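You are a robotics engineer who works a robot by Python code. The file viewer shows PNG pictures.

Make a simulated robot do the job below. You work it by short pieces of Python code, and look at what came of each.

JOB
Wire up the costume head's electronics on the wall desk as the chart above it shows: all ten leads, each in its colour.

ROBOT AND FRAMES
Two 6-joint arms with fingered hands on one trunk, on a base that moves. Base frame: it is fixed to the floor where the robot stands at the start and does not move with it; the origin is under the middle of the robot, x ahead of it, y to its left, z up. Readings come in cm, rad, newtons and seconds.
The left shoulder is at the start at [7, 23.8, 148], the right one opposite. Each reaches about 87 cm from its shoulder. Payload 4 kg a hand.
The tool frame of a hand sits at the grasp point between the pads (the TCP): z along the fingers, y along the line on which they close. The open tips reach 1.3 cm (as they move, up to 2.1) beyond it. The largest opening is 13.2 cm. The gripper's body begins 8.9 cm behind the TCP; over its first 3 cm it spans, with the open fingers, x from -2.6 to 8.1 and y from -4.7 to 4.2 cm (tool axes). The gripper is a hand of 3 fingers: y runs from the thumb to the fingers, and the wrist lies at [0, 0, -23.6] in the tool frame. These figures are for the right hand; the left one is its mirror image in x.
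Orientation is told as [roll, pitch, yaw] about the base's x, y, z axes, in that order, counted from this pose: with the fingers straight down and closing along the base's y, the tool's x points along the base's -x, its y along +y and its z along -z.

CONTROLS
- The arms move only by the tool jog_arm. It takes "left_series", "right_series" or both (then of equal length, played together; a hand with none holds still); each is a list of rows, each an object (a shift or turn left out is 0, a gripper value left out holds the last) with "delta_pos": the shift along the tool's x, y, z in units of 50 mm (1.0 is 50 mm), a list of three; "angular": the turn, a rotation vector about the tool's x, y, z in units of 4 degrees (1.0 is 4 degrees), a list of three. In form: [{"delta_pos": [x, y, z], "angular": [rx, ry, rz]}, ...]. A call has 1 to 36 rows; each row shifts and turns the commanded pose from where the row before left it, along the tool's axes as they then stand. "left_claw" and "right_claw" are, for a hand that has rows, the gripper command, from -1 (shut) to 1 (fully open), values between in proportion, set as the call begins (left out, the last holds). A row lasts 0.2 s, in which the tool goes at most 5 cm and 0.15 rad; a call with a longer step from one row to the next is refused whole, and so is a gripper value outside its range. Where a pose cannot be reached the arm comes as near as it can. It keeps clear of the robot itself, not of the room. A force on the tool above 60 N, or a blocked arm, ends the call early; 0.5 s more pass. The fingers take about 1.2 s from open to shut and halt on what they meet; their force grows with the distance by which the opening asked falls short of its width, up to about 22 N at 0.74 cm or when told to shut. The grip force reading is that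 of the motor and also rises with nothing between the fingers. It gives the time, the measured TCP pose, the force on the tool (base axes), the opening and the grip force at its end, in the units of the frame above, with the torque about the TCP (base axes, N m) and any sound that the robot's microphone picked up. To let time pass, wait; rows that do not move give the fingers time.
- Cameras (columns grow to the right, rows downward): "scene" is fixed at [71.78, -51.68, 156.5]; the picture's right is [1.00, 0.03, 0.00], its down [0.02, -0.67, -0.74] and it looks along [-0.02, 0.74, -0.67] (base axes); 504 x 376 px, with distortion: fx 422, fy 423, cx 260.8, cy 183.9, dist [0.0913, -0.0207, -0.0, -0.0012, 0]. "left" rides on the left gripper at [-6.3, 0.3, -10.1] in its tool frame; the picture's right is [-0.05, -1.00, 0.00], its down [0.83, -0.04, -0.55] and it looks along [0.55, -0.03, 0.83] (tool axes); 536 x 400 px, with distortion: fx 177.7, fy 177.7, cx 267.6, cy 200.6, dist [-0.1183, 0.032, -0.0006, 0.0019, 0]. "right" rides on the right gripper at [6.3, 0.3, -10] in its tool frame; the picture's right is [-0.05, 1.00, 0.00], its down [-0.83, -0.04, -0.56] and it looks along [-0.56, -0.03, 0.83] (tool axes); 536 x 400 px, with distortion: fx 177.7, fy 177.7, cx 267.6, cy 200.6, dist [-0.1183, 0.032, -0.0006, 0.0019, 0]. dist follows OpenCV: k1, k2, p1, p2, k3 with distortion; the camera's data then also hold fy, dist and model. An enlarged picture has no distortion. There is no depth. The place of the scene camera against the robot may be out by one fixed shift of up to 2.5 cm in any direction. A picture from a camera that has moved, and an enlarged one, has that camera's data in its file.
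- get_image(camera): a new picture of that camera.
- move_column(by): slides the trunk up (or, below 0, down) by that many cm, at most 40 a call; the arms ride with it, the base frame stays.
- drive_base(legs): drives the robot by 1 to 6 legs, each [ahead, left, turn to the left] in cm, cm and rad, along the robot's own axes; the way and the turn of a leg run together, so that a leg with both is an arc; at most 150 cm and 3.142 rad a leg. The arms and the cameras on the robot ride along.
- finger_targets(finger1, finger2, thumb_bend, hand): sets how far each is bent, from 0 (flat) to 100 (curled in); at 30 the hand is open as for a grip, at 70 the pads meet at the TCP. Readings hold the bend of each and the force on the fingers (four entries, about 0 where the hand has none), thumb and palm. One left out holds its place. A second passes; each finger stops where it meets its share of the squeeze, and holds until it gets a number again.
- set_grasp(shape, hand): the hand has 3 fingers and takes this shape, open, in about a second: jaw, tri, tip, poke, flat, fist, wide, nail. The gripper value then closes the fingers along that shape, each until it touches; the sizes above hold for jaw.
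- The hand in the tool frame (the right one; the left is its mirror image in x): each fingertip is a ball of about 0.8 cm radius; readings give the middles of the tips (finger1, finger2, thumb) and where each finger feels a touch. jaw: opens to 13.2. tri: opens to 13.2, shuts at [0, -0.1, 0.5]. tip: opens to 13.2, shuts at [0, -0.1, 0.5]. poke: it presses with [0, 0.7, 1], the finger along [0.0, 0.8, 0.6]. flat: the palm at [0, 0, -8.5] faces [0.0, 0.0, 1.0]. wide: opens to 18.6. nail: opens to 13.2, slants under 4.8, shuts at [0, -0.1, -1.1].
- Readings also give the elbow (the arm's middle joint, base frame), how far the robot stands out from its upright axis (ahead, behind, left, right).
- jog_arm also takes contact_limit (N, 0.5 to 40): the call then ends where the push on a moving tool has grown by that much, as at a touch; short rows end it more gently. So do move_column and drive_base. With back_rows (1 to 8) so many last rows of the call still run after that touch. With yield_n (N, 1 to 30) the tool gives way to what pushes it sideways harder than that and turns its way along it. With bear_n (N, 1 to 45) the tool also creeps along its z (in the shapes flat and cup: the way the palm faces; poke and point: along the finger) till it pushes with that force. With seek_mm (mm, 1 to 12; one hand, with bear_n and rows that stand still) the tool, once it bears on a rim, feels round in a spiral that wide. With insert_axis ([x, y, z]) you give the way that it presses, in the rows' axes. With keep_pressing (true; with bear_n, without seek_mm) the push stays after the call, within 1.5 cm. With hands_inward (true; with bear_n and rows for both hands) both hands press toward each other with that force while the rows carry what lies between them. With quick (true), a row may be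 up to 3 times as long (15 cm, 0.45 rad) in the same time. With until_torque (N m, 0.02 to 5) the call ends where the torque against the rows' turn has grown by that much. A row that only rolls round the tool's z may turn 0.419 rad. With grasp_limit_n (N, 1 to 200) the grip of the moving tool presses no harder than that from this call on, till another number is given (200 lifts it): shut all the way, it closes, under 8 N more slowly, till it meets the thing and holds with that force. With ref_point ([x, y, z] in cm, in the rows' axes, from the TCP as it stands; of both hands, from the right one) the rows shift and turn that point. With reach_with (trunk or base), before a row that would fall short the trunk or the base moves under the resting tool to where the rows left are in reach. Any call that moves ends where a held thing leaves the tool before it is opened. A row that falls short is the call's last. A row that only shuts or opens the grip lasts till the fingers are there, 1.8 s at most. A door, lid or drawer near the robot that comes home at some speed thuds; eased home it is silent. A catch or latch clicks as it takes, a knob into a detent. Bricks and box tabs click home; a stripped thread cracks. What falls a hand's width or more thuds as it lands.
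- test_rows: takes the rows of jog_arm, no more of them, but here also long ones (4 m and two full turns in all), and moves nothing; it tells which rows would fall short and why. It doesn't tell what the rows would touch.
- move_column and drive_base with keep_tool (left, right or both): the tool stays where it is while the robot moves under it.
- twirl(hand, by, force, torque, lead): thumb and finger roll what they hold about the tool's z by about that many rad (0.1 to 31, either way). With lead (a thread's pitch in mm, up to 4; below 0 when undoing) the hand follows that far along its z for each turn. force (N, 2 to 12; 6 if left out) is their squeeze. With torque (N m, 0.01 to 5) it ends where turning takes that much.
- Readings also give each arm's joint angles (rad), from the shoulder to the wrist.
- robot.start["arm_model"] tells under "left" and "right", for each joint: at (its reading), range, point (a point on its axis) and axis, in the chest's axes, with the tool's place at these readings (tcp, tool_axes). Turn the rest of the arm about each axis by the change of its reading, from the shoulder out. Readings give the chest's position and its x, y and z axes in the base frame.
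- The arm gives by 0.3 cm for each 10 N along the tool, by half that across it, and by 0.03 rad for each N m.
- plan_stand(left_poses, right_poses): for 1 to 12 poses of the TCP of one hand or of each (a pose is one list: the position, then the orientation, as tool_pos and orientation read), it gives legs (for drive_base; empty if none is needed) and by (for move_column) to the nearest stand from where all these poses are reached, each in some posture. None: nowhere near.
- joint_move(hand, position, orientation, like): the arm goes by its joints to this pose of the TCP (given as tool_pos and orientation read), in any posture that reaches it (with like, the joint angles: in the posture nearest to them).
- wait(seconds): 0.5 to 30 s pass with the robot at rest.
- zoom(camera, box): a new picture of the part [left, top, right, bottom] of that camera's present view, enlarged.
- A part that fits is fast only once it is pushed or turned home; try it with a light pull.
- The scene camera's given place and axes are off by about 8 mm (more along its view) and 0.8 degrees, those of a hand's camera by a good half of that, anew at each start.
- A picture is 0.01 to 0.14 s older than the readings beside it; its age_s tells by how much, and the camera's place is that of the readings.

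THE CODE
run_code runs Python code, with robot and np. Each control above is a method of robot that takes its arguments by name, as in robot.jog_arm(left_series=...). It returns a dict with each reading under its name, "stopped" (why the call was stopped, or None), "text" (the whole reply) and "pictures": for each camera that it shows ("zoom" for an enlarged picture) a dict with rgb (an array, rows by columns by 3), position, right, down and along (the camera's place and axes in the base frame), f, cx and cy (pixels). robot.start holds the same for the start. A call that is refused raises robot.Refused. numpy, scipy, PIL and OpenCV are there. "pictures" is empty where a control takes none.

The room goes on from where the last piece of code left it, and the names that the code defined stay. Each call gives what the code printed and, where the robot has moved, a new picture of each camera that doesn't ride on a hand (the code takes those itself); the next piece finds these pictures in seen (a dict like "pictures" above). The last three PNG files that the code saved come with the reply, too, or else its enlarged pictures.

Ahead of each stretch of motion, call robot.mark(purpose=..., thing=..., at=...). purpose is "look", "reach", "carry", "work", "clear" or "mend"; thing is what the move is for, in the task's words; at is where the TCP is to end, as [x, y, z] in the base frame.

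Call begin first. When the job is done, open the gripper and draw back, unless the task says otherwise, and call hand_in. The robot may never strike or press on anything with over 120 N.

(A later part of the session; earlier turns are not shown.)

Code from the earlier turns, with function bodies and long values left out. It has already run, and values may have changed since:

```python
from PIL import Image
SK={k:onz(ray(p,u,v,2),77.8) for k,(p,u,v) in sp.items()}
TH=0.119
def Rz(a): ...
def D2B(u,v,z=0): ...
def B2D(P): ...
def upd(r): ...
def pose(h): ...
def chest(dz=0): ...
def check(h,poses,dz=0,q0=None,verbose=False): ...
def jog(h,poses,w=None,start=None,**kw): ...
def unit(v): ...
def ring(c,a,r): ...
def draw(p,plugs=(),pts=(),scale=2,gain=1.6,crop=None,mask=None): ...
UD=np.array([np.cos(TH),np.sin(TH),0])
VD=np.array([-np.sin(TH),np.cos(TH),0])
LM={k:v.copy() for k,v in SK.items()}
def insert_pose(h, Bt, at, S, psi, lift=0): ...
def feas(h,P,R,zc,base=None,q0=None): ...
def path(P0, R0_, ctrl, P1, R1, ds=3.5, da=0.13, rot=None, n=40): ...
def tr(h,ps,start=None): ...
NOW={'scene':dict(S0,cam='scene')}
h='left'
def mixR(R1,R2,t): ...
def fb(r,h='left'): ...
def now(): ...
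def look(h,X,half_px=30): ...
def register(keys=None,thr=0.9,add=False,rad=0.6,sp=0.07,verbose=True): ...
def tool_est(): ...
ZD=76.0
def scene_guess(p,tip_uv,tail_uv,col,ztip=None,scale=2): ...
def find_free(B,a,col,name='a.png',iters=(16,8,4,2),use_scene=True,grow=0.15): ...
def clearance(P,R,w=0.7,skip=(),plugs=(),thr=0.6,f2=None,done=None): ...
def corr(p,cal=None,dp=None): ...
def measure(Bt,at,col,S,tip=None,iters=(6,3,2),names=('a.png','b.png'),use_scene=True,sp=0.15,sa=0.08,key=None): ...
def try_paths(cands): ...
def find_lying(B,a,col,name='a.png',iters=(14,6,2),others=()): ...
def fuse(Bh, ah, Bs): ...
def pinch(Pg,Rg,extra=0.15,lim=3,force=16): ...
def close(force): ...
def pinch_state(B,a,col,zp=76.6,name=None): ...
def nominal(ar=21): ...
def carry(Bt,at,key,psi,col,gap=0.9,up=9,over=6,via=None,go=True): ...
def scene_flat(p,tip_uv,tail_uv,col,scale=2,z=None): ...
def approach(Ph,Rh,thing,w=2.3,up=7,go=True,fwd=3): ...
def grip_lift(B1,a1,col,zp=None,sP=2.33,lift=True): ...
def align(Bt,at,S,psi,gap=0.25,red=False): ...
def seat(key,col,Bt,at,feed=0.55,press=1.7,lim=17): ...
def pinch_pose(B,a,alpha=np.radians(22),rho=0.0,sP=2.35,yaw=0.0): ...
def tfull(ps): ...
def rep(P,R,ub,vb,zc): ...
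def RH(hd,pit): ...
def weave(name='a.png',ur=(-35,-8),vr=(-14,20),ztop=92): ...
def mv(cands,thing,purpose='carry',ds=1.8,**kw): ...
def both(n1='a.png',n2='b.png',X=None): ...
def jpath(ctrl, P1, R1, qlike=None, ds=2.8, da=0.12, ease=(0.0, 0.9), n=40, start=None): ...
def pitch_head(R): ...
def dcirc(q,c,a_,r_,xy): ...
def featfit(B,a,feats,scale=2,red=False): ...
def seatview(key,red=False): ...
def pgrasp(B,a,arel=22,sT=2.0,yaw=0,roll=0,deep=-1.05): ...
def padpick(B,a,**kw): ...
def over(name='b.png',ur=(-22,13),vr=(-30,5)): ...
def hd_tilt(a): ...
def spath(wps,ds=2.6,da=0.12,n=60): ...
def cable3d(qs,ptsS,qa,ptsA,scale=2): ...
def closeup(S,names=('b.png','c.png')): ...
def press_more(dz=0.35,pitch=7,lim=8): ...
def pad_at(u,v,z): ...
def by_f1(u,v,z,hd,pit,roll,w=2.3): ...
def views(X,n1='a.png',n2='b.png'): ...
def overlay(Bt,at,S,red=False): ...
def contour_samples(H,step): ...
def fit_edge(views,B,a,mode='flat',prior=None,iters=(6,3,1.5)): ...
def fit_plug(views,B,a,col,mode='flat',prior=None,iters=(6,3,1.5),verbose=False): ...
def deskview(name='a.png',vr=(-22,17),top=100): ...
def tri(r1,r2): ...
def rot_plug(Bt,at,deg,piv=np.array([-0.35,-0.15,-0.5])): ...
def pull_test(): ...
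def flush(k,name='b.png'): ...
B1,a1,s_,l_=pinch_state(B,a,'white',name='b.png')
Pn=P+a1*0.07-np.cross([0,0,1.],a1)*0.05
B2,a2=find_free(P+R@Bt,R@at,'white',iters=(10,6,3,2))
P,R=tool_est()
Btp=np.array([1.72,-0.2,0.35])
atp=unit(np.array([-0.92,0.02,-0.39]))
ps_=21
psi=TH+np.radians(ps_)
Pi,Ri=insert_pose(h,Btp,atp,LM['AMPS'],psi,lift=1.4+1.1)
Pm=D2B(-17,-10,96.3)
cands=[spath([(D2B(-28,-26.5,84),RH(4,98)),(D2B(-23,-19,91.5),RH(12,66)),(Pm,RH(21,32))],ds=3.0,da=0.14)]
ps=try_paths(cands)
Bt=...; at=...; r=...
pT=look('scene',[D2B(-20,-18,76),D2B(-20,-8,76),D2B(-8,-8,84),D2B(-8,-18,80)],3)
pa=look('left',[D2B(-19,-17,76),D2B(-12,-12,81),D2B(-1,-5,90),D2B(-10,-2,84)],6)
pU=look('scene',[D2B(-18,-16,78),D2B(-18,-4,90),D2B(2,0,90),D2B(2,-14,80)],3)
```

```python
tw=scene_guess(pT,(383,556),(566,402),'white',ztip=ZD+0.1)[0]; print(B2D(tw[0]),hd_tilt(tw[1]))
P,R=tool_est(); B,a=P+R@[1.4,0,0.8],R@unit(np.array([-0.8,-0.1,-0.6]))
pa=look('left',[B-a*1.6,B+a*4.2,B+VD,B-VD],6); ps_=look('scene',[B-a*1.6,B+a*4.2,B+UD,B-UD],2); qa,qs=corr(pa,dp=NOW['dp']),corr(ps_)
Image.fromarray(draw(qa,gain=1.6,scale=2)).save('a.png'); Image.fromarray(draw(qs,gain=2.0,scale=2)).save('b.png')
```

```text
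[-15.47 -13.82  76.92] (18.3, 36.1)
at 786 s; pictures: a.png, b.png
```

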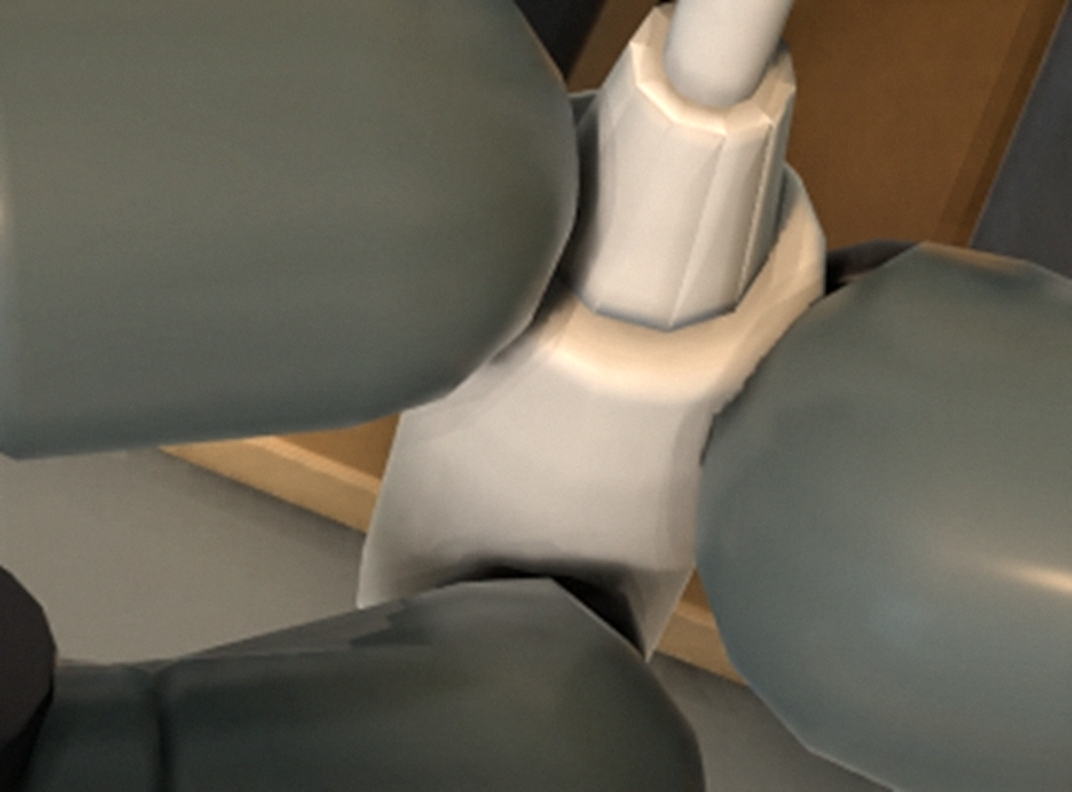

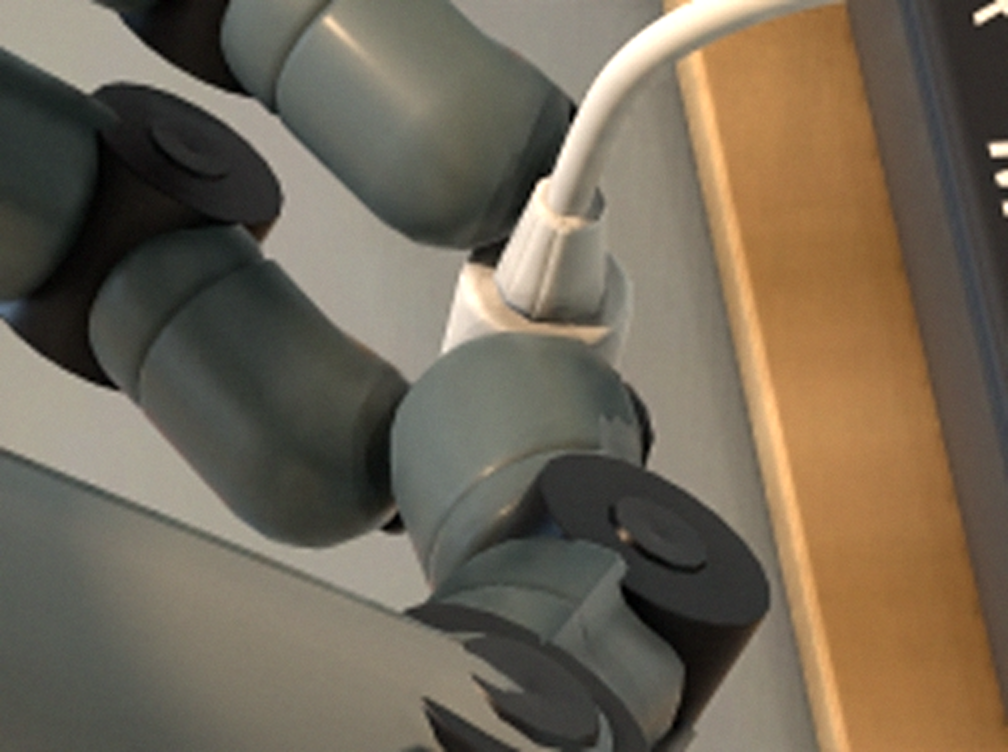

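```python
Fa={'body':[(399,415),(378,490),(362,560),(690,580),(652,655),(826,250),(826,285),(800,180)],'top':[(632,45),(636,82),(675,122),(725,136),(775,120),(795,85),(790,48),(660,6)],'base':[(590,305),(670,328),(735,312)]}
Fs={'body':[(461,275),(443,345),(634,290),(622,355)],'top':[(538,185),(603,200),(600,222),(567,233),(535,212)],'base':[(497,280),(530,318),(575,326),(604,305)]}
B,a=featfit(B,a,[(qa,Fa),(qs,Fs)]); Bt,at=R.T@(B-P),R.T@a; print('tool',Bt,at)
Image.fromarray(np.hstack([draw(qs,[(B,a,False)],gain=2,scale=1.4),draw(qa,[(B,a,False)],gain=1.5,scale=1.4)[:526]])).save('b.png')
zc=chest()[0][2]
for k,pp in (('AMPS',18),('AMPS',22),('AMPS',26),('SPK',-10),('SPK',0),('SPK',10)):
    Pi,Ri=insert_pose(h,Bt,at,LM[k],TH+np.radians(pp)); s=feas(h,Pi-[0,0,0.6],Ri,zc,q0=[-0.3,0.5,0,1.5,-0.7,-0.4,2.5])
    print(k,pp,pitch_head(Ri),clearance(Pi,Ri,0.4,thr=1.2,f2=0.2),clearance(Pi,Ri,2.3,thr=1.2),s[0].round(2),round(s[1],2))
P,R=pose(h)
for tg,hd,pit in (((-26,-18,84.5),21,45),((-26,-18,84.5),21,65),((-26,-18,84),21,80),((-25,-16,84.5),10,55)):
    ps=spath([(D2B(-21.5,-12.5,86),None),(D2B(*tg),RH(hd,pit))],ds=2.2); print(tg,hd,pit,tr(h,ps)[:120],check(h,ps))
```

```text
res [ 0.6  0.5 -0.1  0.4  0.3  0.1  0.1  0.6 -0.1 -0.1 -0.1 -0.1 -0.3 -0.5 -0.3 -0.  -0.2 -0.2  0.6  0.3  0.7  0.4 -0.1  0.  -0.6  0.   0.6  0.4 -0.3 -0.8  0.4
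  0.8  0.2  0.4 -0.2 -0.5 -0.2]
tool [1.57 0.2  0.73] [-0.88 -0.12 -0.47]
AMPS 18 (28, 22) {'amp': 0.17, 'pAMPM': 0.68} {'amp': 0.13, 'pAMPM': 0.61, 'pMIC': 1.06} [-0.32  0.54  0.    1.75 -0.3  -0.5   2.65] 0.0
AMPS 22 (28, 26) {'amp': 0.18, 'pAMPM': 0.91} {'amp': 0.13, 'pAMPM': 0.84, 'pMIC': 0.84} [-0.3   0.49  0.    1.76 -0.37 -0.57  2.69] 0.0
AMPS 26 (28, 30) {'amp': 0.19, 'pAMPM': 1.14, 'pMIC': 1.18} {'amp': 0.13, 'pAMPM': 1.02, 'pMIC': 0.56} [-0.28  0.44  0.    1.76 -0.44 -0.64  2.73] 0.0
SPK -10 (28, -6) {'SPK': 0.35} {'MIC': 0.41, 'SPK': 0.14} [-0.33  0.27  0.    1.86  0.46 -0.45  1.47] 0.0
SPK 0 (28, 4) {'SPK': 0.26} {'MIC': 0.52, 'SPK': 0.14} [-0.33  0.13  0.    1.88  0.05 -0.47  1.8 ] 0.0
SPK 10 (28, 14) {'SPK': 0.18} {'MIC': 0.82, 'SPK': 0.14} [-0.32 -0.01  0.    1.88 -0.33 -0.5   2.07] 0.0
(-26, -18, 84.5) 21 45 every row is in reach (np.float64(0.0), np.float64(0.112), np.float64(0.12), array([-0.72,  0.3 ,  0.  ,  2.4 , -0.25, -1.02,  2.27]))
(-26, -18, 84.5) 21 65 every row is in reach (np.float64(0.0), np.float64(0.119), np.float64(0.13), array([-0.47,  0.54,  0.  ,  2.39,  0.19, -1.51,  2.31]))
(-26, -18, 84) 21 80 every row is in reach (np.float64(0.0), np.float64(0.178), np.float64(0.17), array([-0.27,  0.58,  0.  ,  2.27,  0.47, -1.76,  2.28]))
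(-25, -16, 84.5) 10 55 every row is in reach (np.float64(0.0), np.float64(0.135), np.float64(0.11), array([-0.68,  0.89,  0.  ,  2.38,  0.18, -1.07,  2.48]))
at 786 s; pictures: scene, b.png
```

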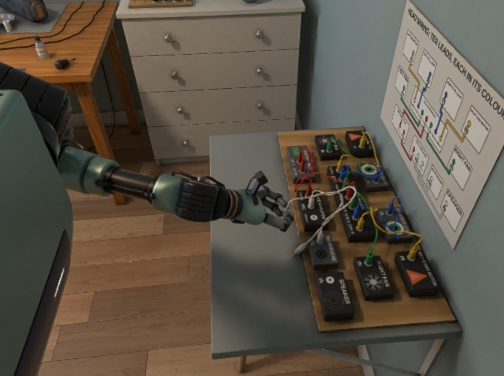

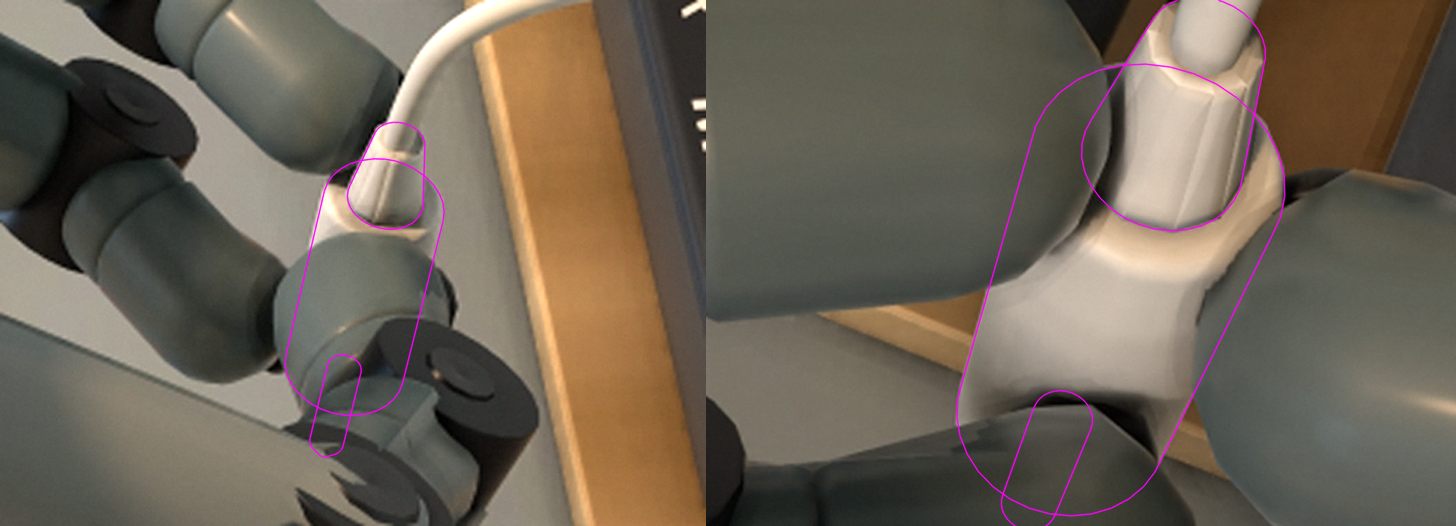

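```python
Pm=D2B(-28.5,-17.5,84.3)
ps=spath([(D2B(-22.5,-12.8,86),None),(Pm,RH(23,48))],ds=1.7); t=tr(h,ps); print(t,check(h,ps))
if 'short' not in t:
    robot.mark(purpose='mend',thing='white speaker lead, free plug drawn back onto open desk',at=Pm.tolist())
    r=jog(h,ps); fb(r)
    pz=over('c.png',ur=(-34,-3),vr=(-30,0)); Image.fromarray(draw(corr(now()),gain=1.5,scale=2)).save('b.png')
```

```text
every row is in reach (np.float64(0.0), np.float64(0.071), np.float64(0.07), array([-0.78,  0.36,  0.  ,  2.44, -0.24, -1.07,  2.36]))
t 789.3 stop None P [64.52, 5.37, 84.4] F [0.1, 0.2, -0.6] w 0.05 gf 6.4 bend [73.0, 76.0, 87.0] ff [6.7, 0.0, 0.0, 0.0, 6.4, 0.0] tips [[-1.17, 1.01, -1.07], [1.2, 0.38, -1.21], [0.07, -1.05, -1.2]] touch [[-0.67, 0.49, -0.31], None, [-0.29, -0.53, -0.43]]
at 789 s; pictures: scene, c.png, b.png
```

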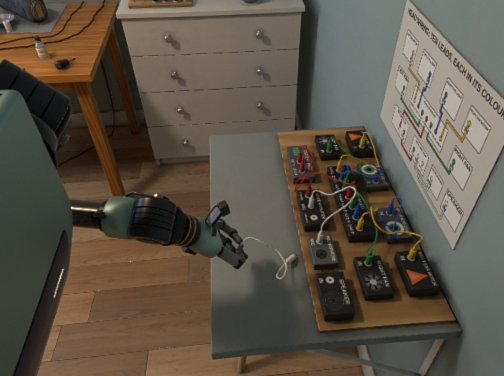

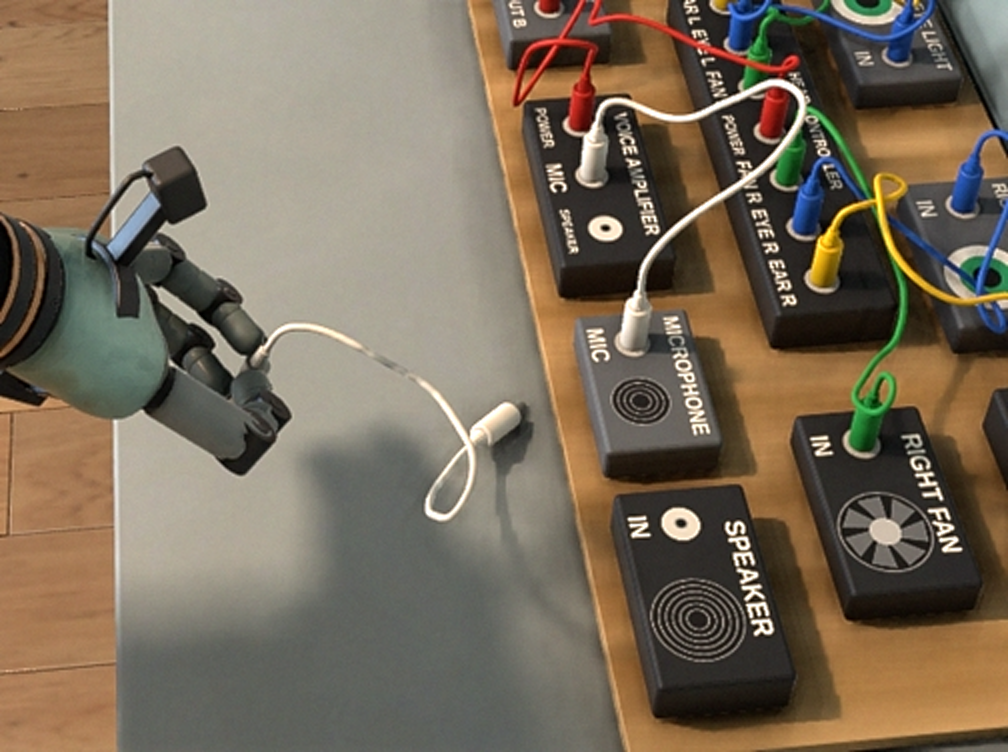

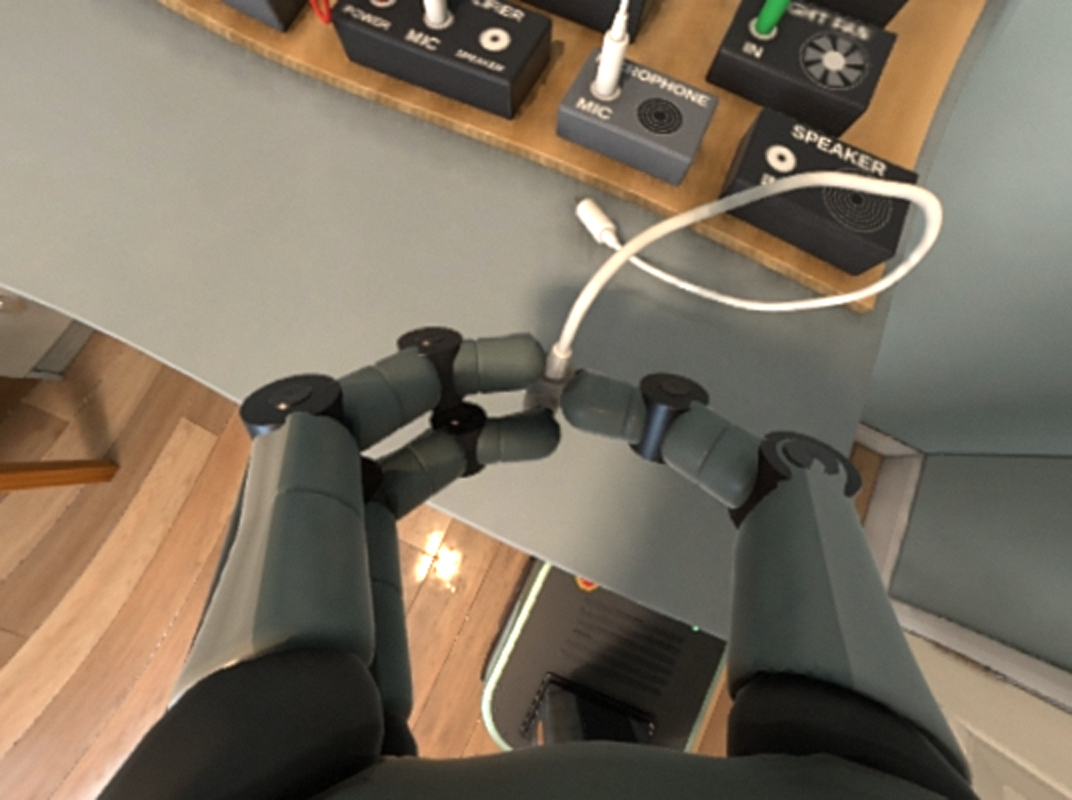

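```python
r=upd(robot.move_column(by=19.5)); fb(r); print(chest()[0])
pz=look('scene',[D2B(-34,-28,76),D2B(-34,-5,76),D2B(-10,-5,80),D2B(-10,-28,80),D2B(-28,-17,107)],3); Image.fromarray(draw(corr(pz),gain=2,scale=2)).save('a.png'); Image.fromarray(draw(corr(now()),gain=1.5,scale=2)).save('b.png')
```

```text
t 792.3 stop None P [64.46, 5.29, 103.82] F [0.2, 0.2, -0.5] w 0.0 gf 5.7 bend [73.0, 77.0, 87.0] ff [9.5, 0.0, 0.0, 0.1, 9.0, 0.1] tips [[-1.17, 1.01, -1.07], [1.22, 0.36, -1.26], [0.07, -1.05, -1.2]] touch [[-0.68, 0.59, -0.32], None, [-0.3, -0.59, -0.39]]
[ 35.63 -32.02 145.45]
at 794 s; pictures: scene, a.png, b.png
```

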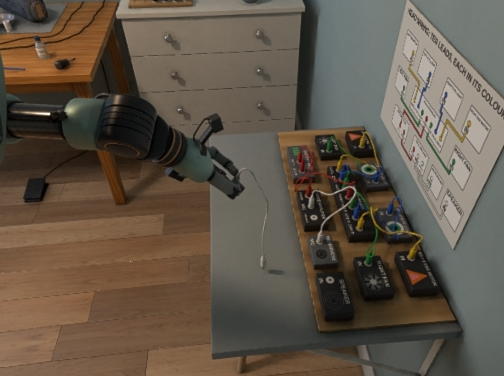

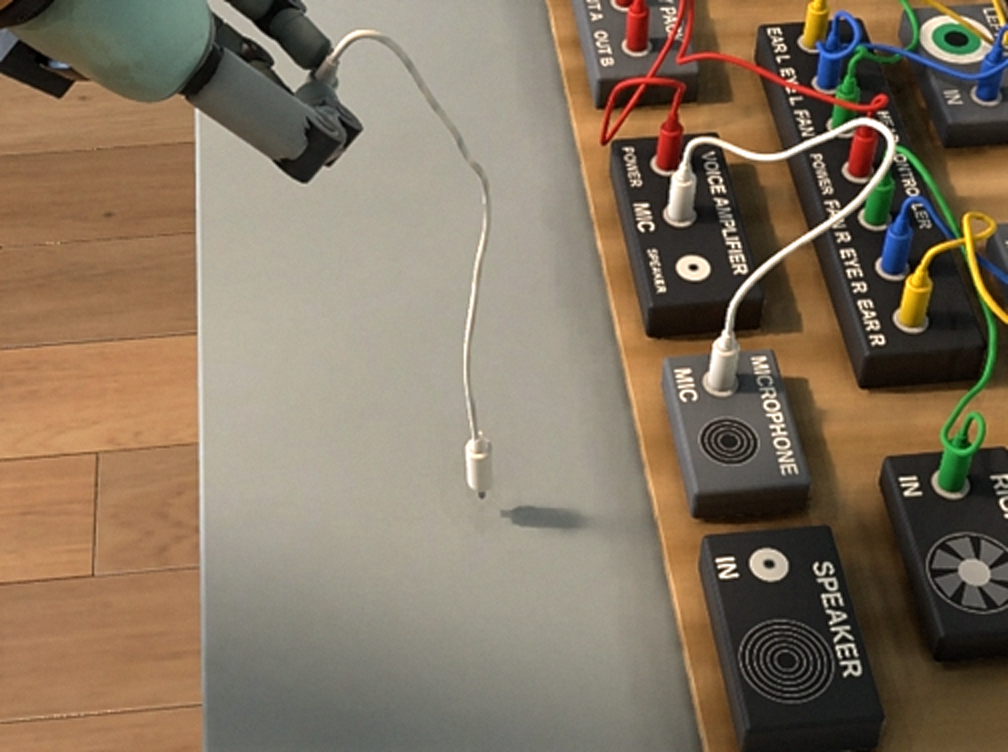

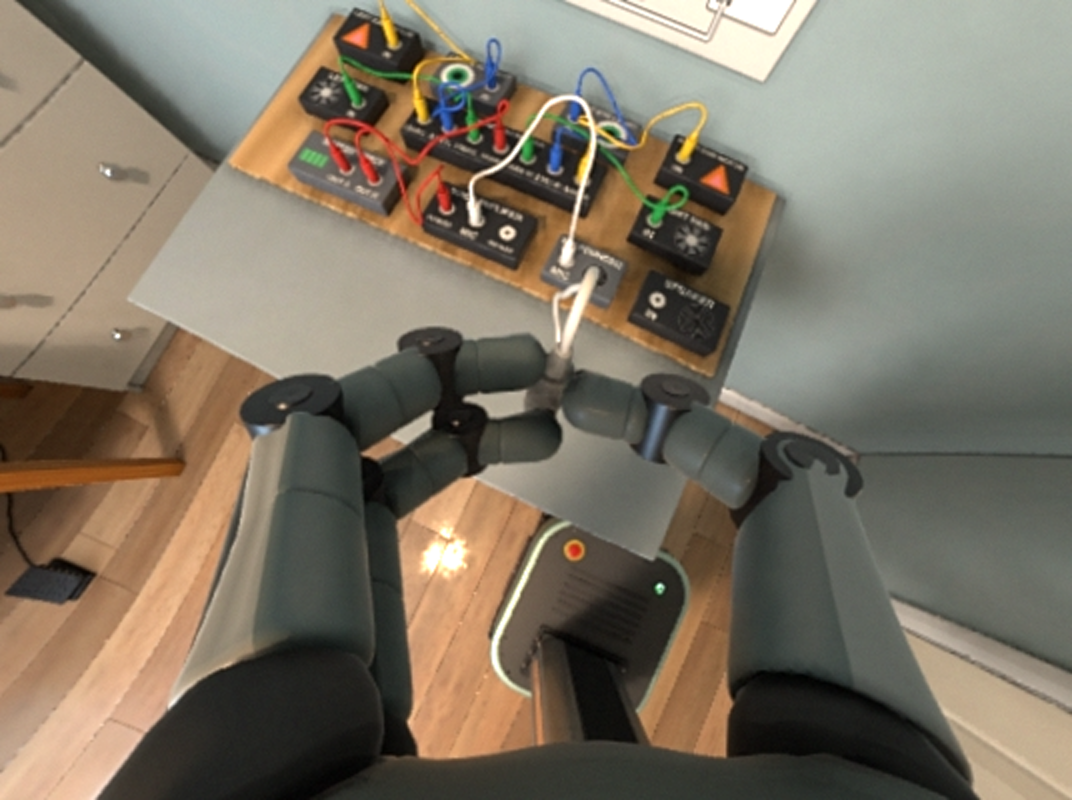

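```python
psi=TH+np.radians(19)
for z_ in (134,132,130,128):
    Pi,Ri=insert_pose(h,Bt,at,LM['AMPS'],psi); s=feas(h,Pi-[0,0,0.7],Ri,z_,q0=[-0.3,0.5,0,1.5,-0.7,-0.4,2.5]); print(z_,s[0].round(2),round(s[1],2))
Pm=D2B(-22.5,-13,98.6)
ps=spath([(D2B(-28.6,-17.7,101.6),RH(23,48)),(D2B(-26.2,-15.8,99.9),None),(Pm,RH(23,42))],ds=1.3); t=tr(h,ps); print(t,check(h,ps))
if 'short' not in t:
    robot.mark(purpose='carry',thing='white speaker lead, plug to amplifier SPEAKER',at=Pi.tolist())
    r=jog(h,ps); fb(r)
    r=upd(robot.move_column(by=-12)); fb(r); print(chest()[0])
    pz=over('c.png',ur=(-34,-3),vr=(-30,0)); Image.fromarray(draw(corr(now()),gain=1.5,scale=2)).save('b.png')
```

```text
134 [-0.23  0.39  0.    1.45 -0.59 -0.3   2.81] 0.0
132 [-0.25  0.42  0.    1.54 -0.49 -0.36  2.74] 0.0
130 [-0.28  0.45  0.    1.62 -0.41 -0.41  2.69] 0.0
128 [-0.3   0.49  0.    1.69 -0.36 -0.47  2.67] 0.0
every row is in reach (np.float64(0.0), np.float64(0.095), np.float64(0.04), array([-0.62,  0.43,  0.  ,  2.14, -0.27, -0.85,  2.46]))
t 797.5 stop None P [70.04, 10.39, 98.36] F [0.1, -0.5, 0.2] w 0.1 gf 6.8 bend [73.0, 77.0, 87.0] ff [6.9, 0.0, 0.0, 0.0, 6.8, 0.0] tips [[-1.17, 1.01, -1.07], [1.24, 0.37, -1.4], [0.07, -1.05, -1.2]] touch [[-0.67, 0.54, -0.36], None, [-0.34, -0.53, -0.33]]
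t 799.5 stop None P [70.01, 10.27, 86.49] F [0.6, 0.6, 0.3] w 0.1 gf 6.5 bend [73.0, 77.0, 87.0] ff [6.9, 0.0, 0.0, 0.1, 6.8, 0.1] tips [[-1.17, 1.01, -1.07], [1.24, 0.37, -1.4], [0.07, -1.05, -1.2]] touch [[-0.75, 0.52, -0.42], None, [-0.27, -0.58, -0.41]]
[ 35.81 -32.01 134.01]
at 800 s; pictures: scene, c.png, b.png
```

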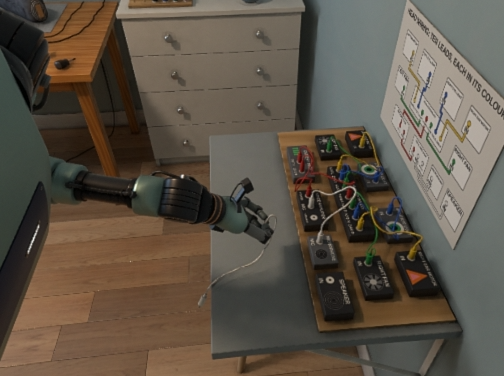

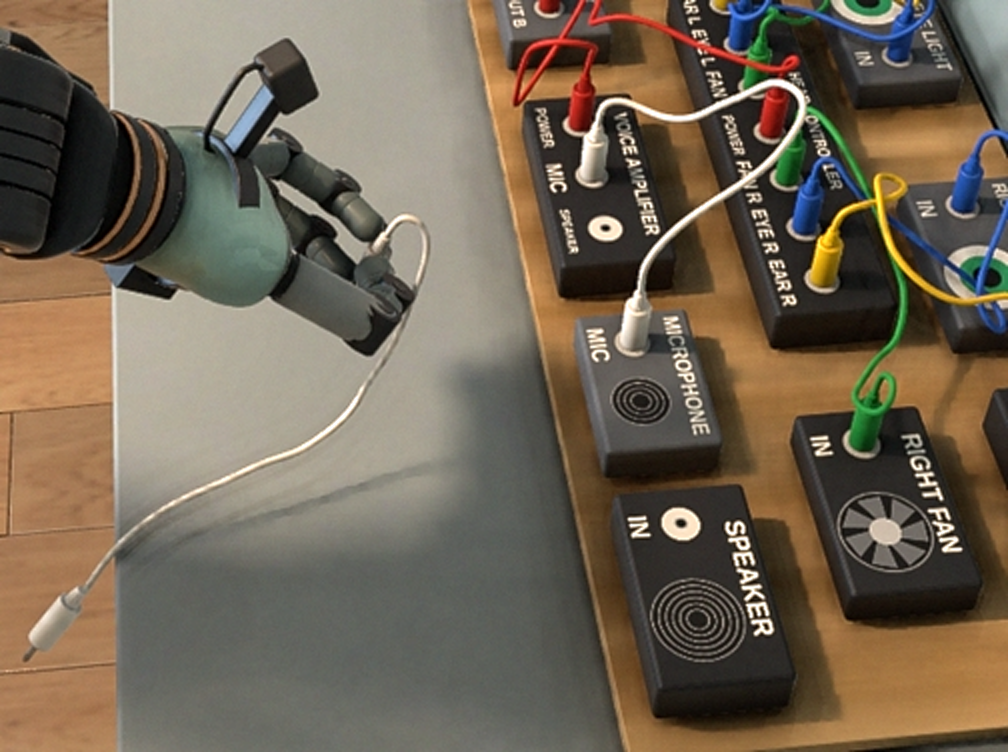

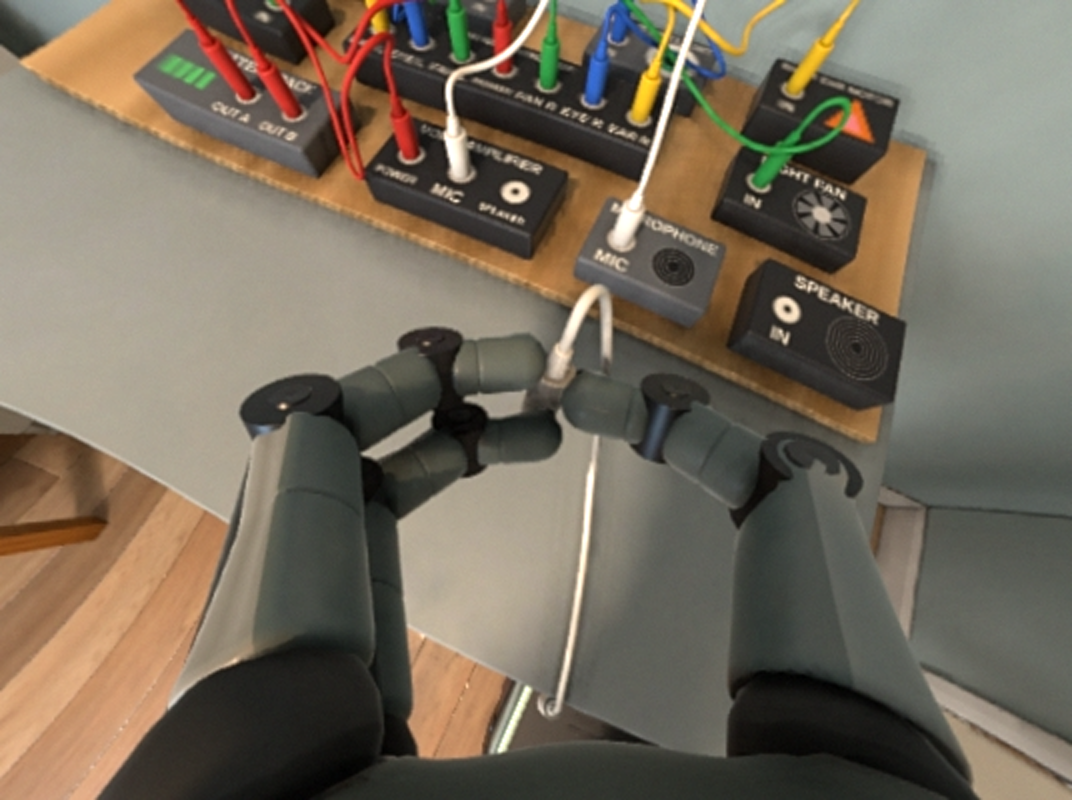

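```python
psi=TH+np.radians(16)
Pi,Ri=insert_pose(h,Bt,at,LM['AMPS'],psi,lift=1.4+1.4); print(clearance(Pi-[0,0,2.8],Ri,2.3,thr=1.2))
Pm=D2B(-15.5,-8.6,88.6)
ps=spath([(D2B(-19.5,-11.2,88.6),None),(Pm,mixR(pose(h)[1],Ri,0.7))],ds=0.8); t=tr(h,ps); print(t,check(h,ps))
if 'short' not in t:
    r=jog(h,ps,contact_limit=3); fb(r)
    pz=over('c.png',ur=(-38,-3),vr=(-28,0))
```

```text
{'amp': 0.13, 'pAMPM': 0.5, 'pMIC': 1.16}
every row is in reach (np.float64(0.0), np.float64(0.33), np.float64(0.03), array([-0.5 ,  0.58,  0.  ,  1.95, -0.3 , -0.62,  2.67]))
t 804.4 stop None P [76.14, 15.64, 88.54] F [-0.1, 0.8, 0.2] w 0.02 gf 6.0 bend [73.0, 77.0, 87.0] ff [5.1, 0.1, 0.0, 0.0, 5.5, 0.1] tips [[-1.22, 1.05, -0.89], [1.24, 0.37, -1.4], [0.07, -1.05, -1.2]] touch [[-0.72, 0.58, -0.32], None, [-0.34, -0.49, -0.35]]
at 804 s; pictures: scene, c.png
```

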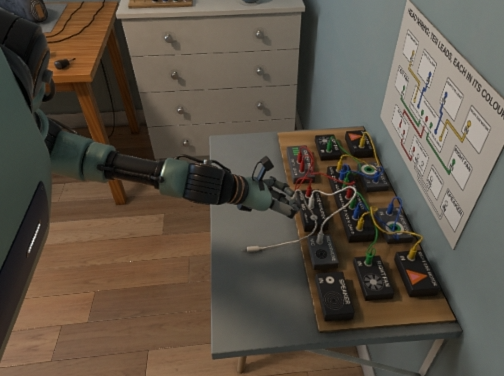

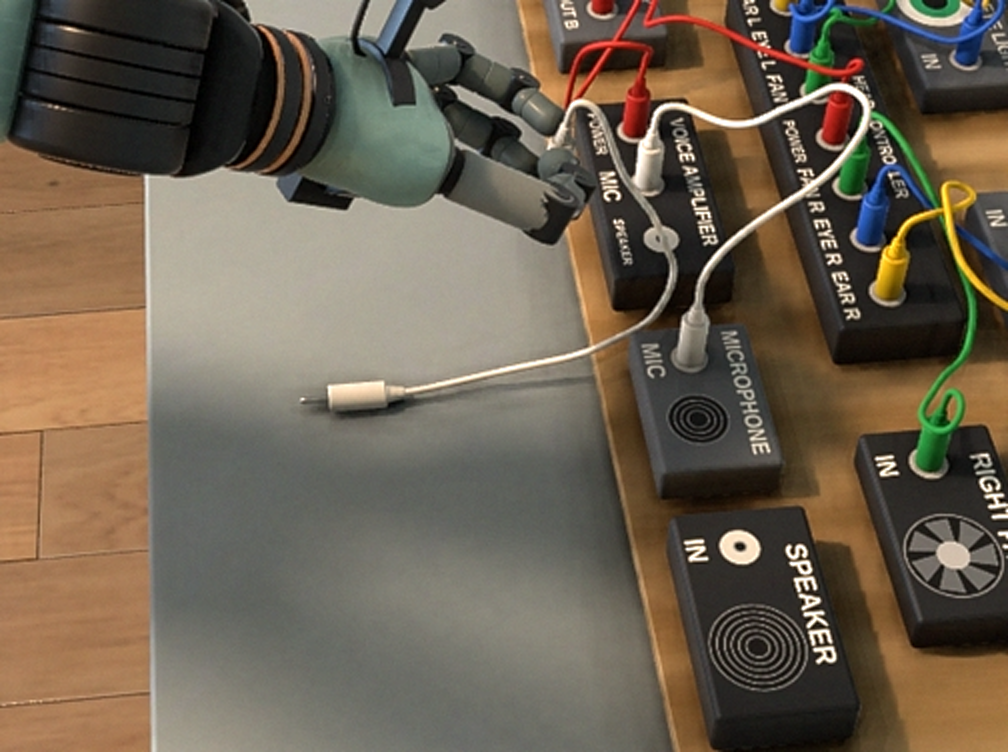

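```python
P,R=pose(h)
ps=path(P,R,[Pi+[0,0,1.8]-UD*1.5-VD*0.7],Pi,Ri,ds=1.3); t=tr(h,ps); print(len(ps),t,check(h,ps),[(i,clearance(p,r_,0.4,thr=1.0)) for i,(p,r_) in enumerate(ps) if clearance(p,r_,0.4,thr=1.0)])
if 'short' not in t:
    r=jog(h,ps); fb(r)
    register(add=False,sp=0.15); S=LM['AMPS']
    P,R=tool_est(); B,a=P+R@Bt,R@at; print(Rz(-TH)@(B-a*1.4-S))
    pa=look('left',[B-a*1.6,B+a*4.0,S-UD*0.9,S-VD,S+VD],6); ps_=look('scene',[B-a*1.6,B+a*4.0,S+UD,S-UD,S-VD],2); qa,qs=corr(pa,dp=NOW['dp']),corr(ps_); T=B-a*1.4; drop=np.array([T,[T[0],T[1],S[2]]])
    Image.fromarray(draw(qa,[(B,a,False)],pts=[S,drop,ring(S,[0,0,1],0.86)],gain=1.6,scale=2)).save('a.png'); Image.fromarray(draw(qs,[(B,a,False)],pts=[S,drop],gain=2.0,scale=2)).save('b.png')
    pz=over('c.png',ur=(-32,-1),vr=(-22,2))
```

```text
6 every row is in reach (np.float64(0.0), np.float64(0.344), np.float64(0.07), array([-0.29,  0.48,  0.  ,  1.6 , -0.36, -0.35,  2.65])) []
t 806.6 stop None P [81.49, 19.11, 84.09] F [0.9, 1.2, -0.5] w 0.02 gf 6.5 bend [73.0, 77.0, 87.0] ff [5.1, 0.0, 0.1, 0.0, 5.3, 0.0] tips [[-1.22, 1.05, -0.89], [1.24, 0.37, -1.4], [0.07, -1.05, -1.2]] touch [[-0.73, 0.62, -0.32], None, [-0.38, -0.56, -0.35]]
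reg {} dp [0. 0. 0.]
[-0.04 -0.01  1.44]
at 807 s; pictures: scene, a.png, b.png, c.png
```

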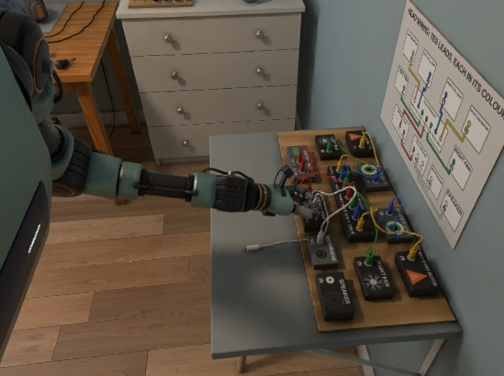

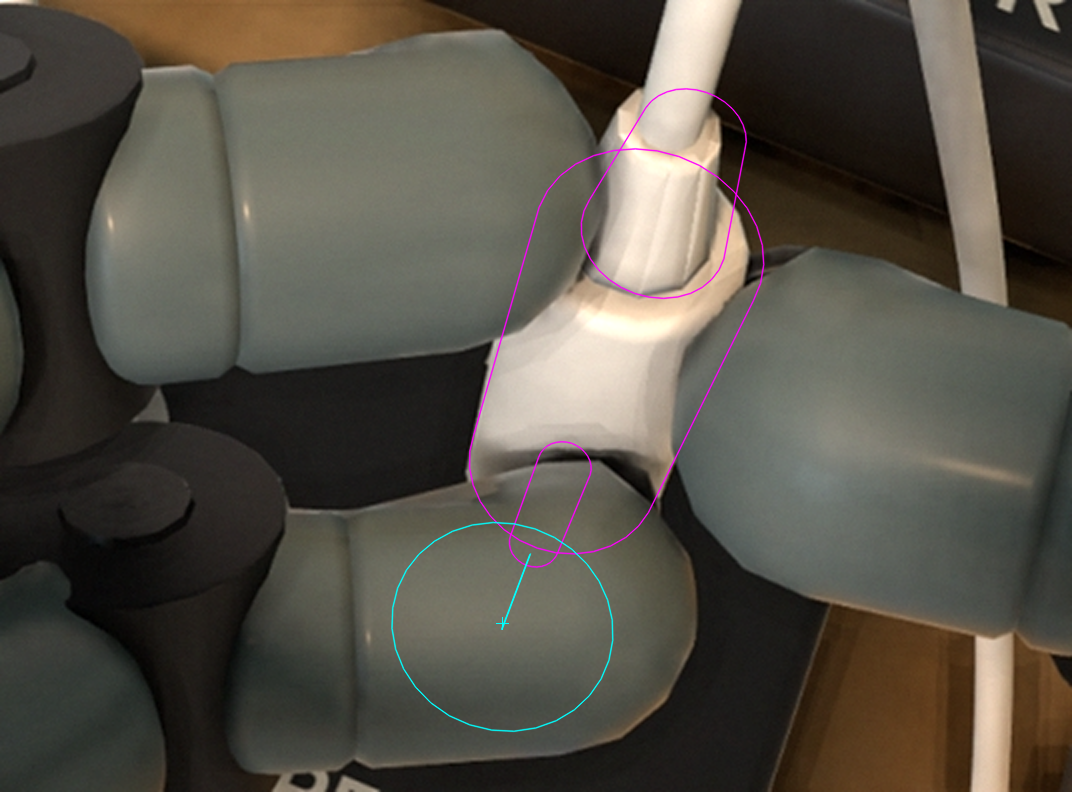

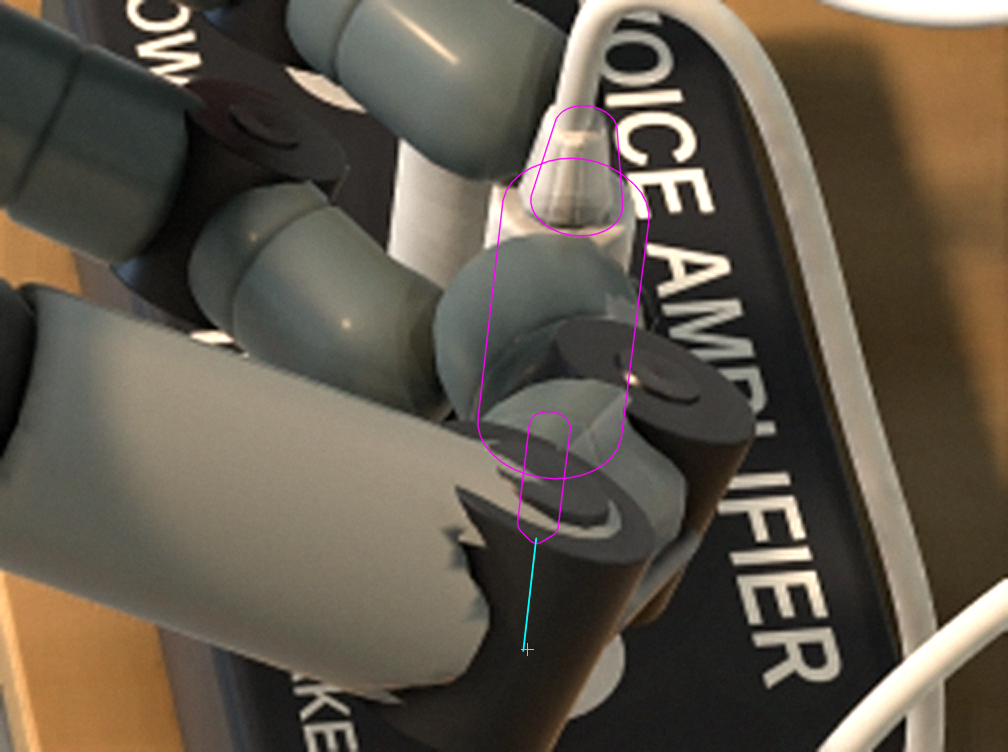

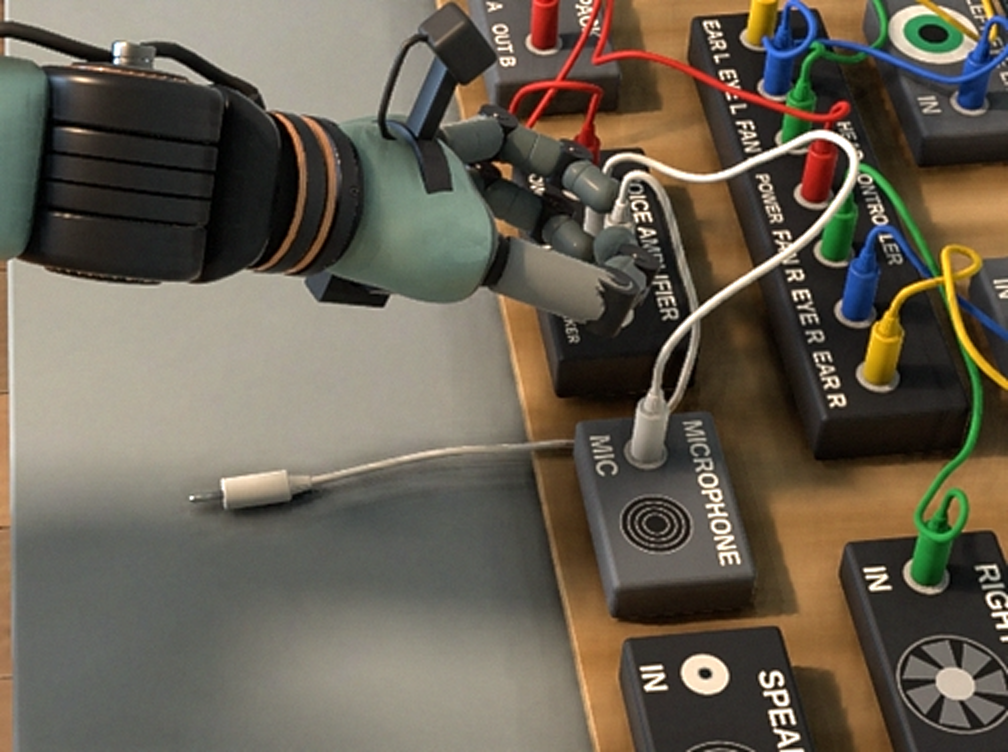

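```python
ks=['POW','FANR','EYER','EARR']
pr=look('left',np.vstack([ring(LM[k],[0,0,1],1.2) for k in ks]),6); qr=corr(pr)
Image.fromarray(draw(qr,pts=[ring(LM[k],[0,0,1],0.86) for k in ks],gain=1.6,scale=2)).save('a.png')
Image.fromarray(draw(corr(now()),pts=[ring(LM[k],[0,0,1],0.86) for k in LM if k in SK],gain=1.6,scale=2)).save('b.png')
Image.fromarray(np.hstack([draw(qs,gain=2.0,scale=2)[:,300:800],draw(qa,gain=1.5,scale=2)[:752,380:880]])).save('c.png')
```

```text
at 807 s; pictures: a.png, b.png, c.png
```

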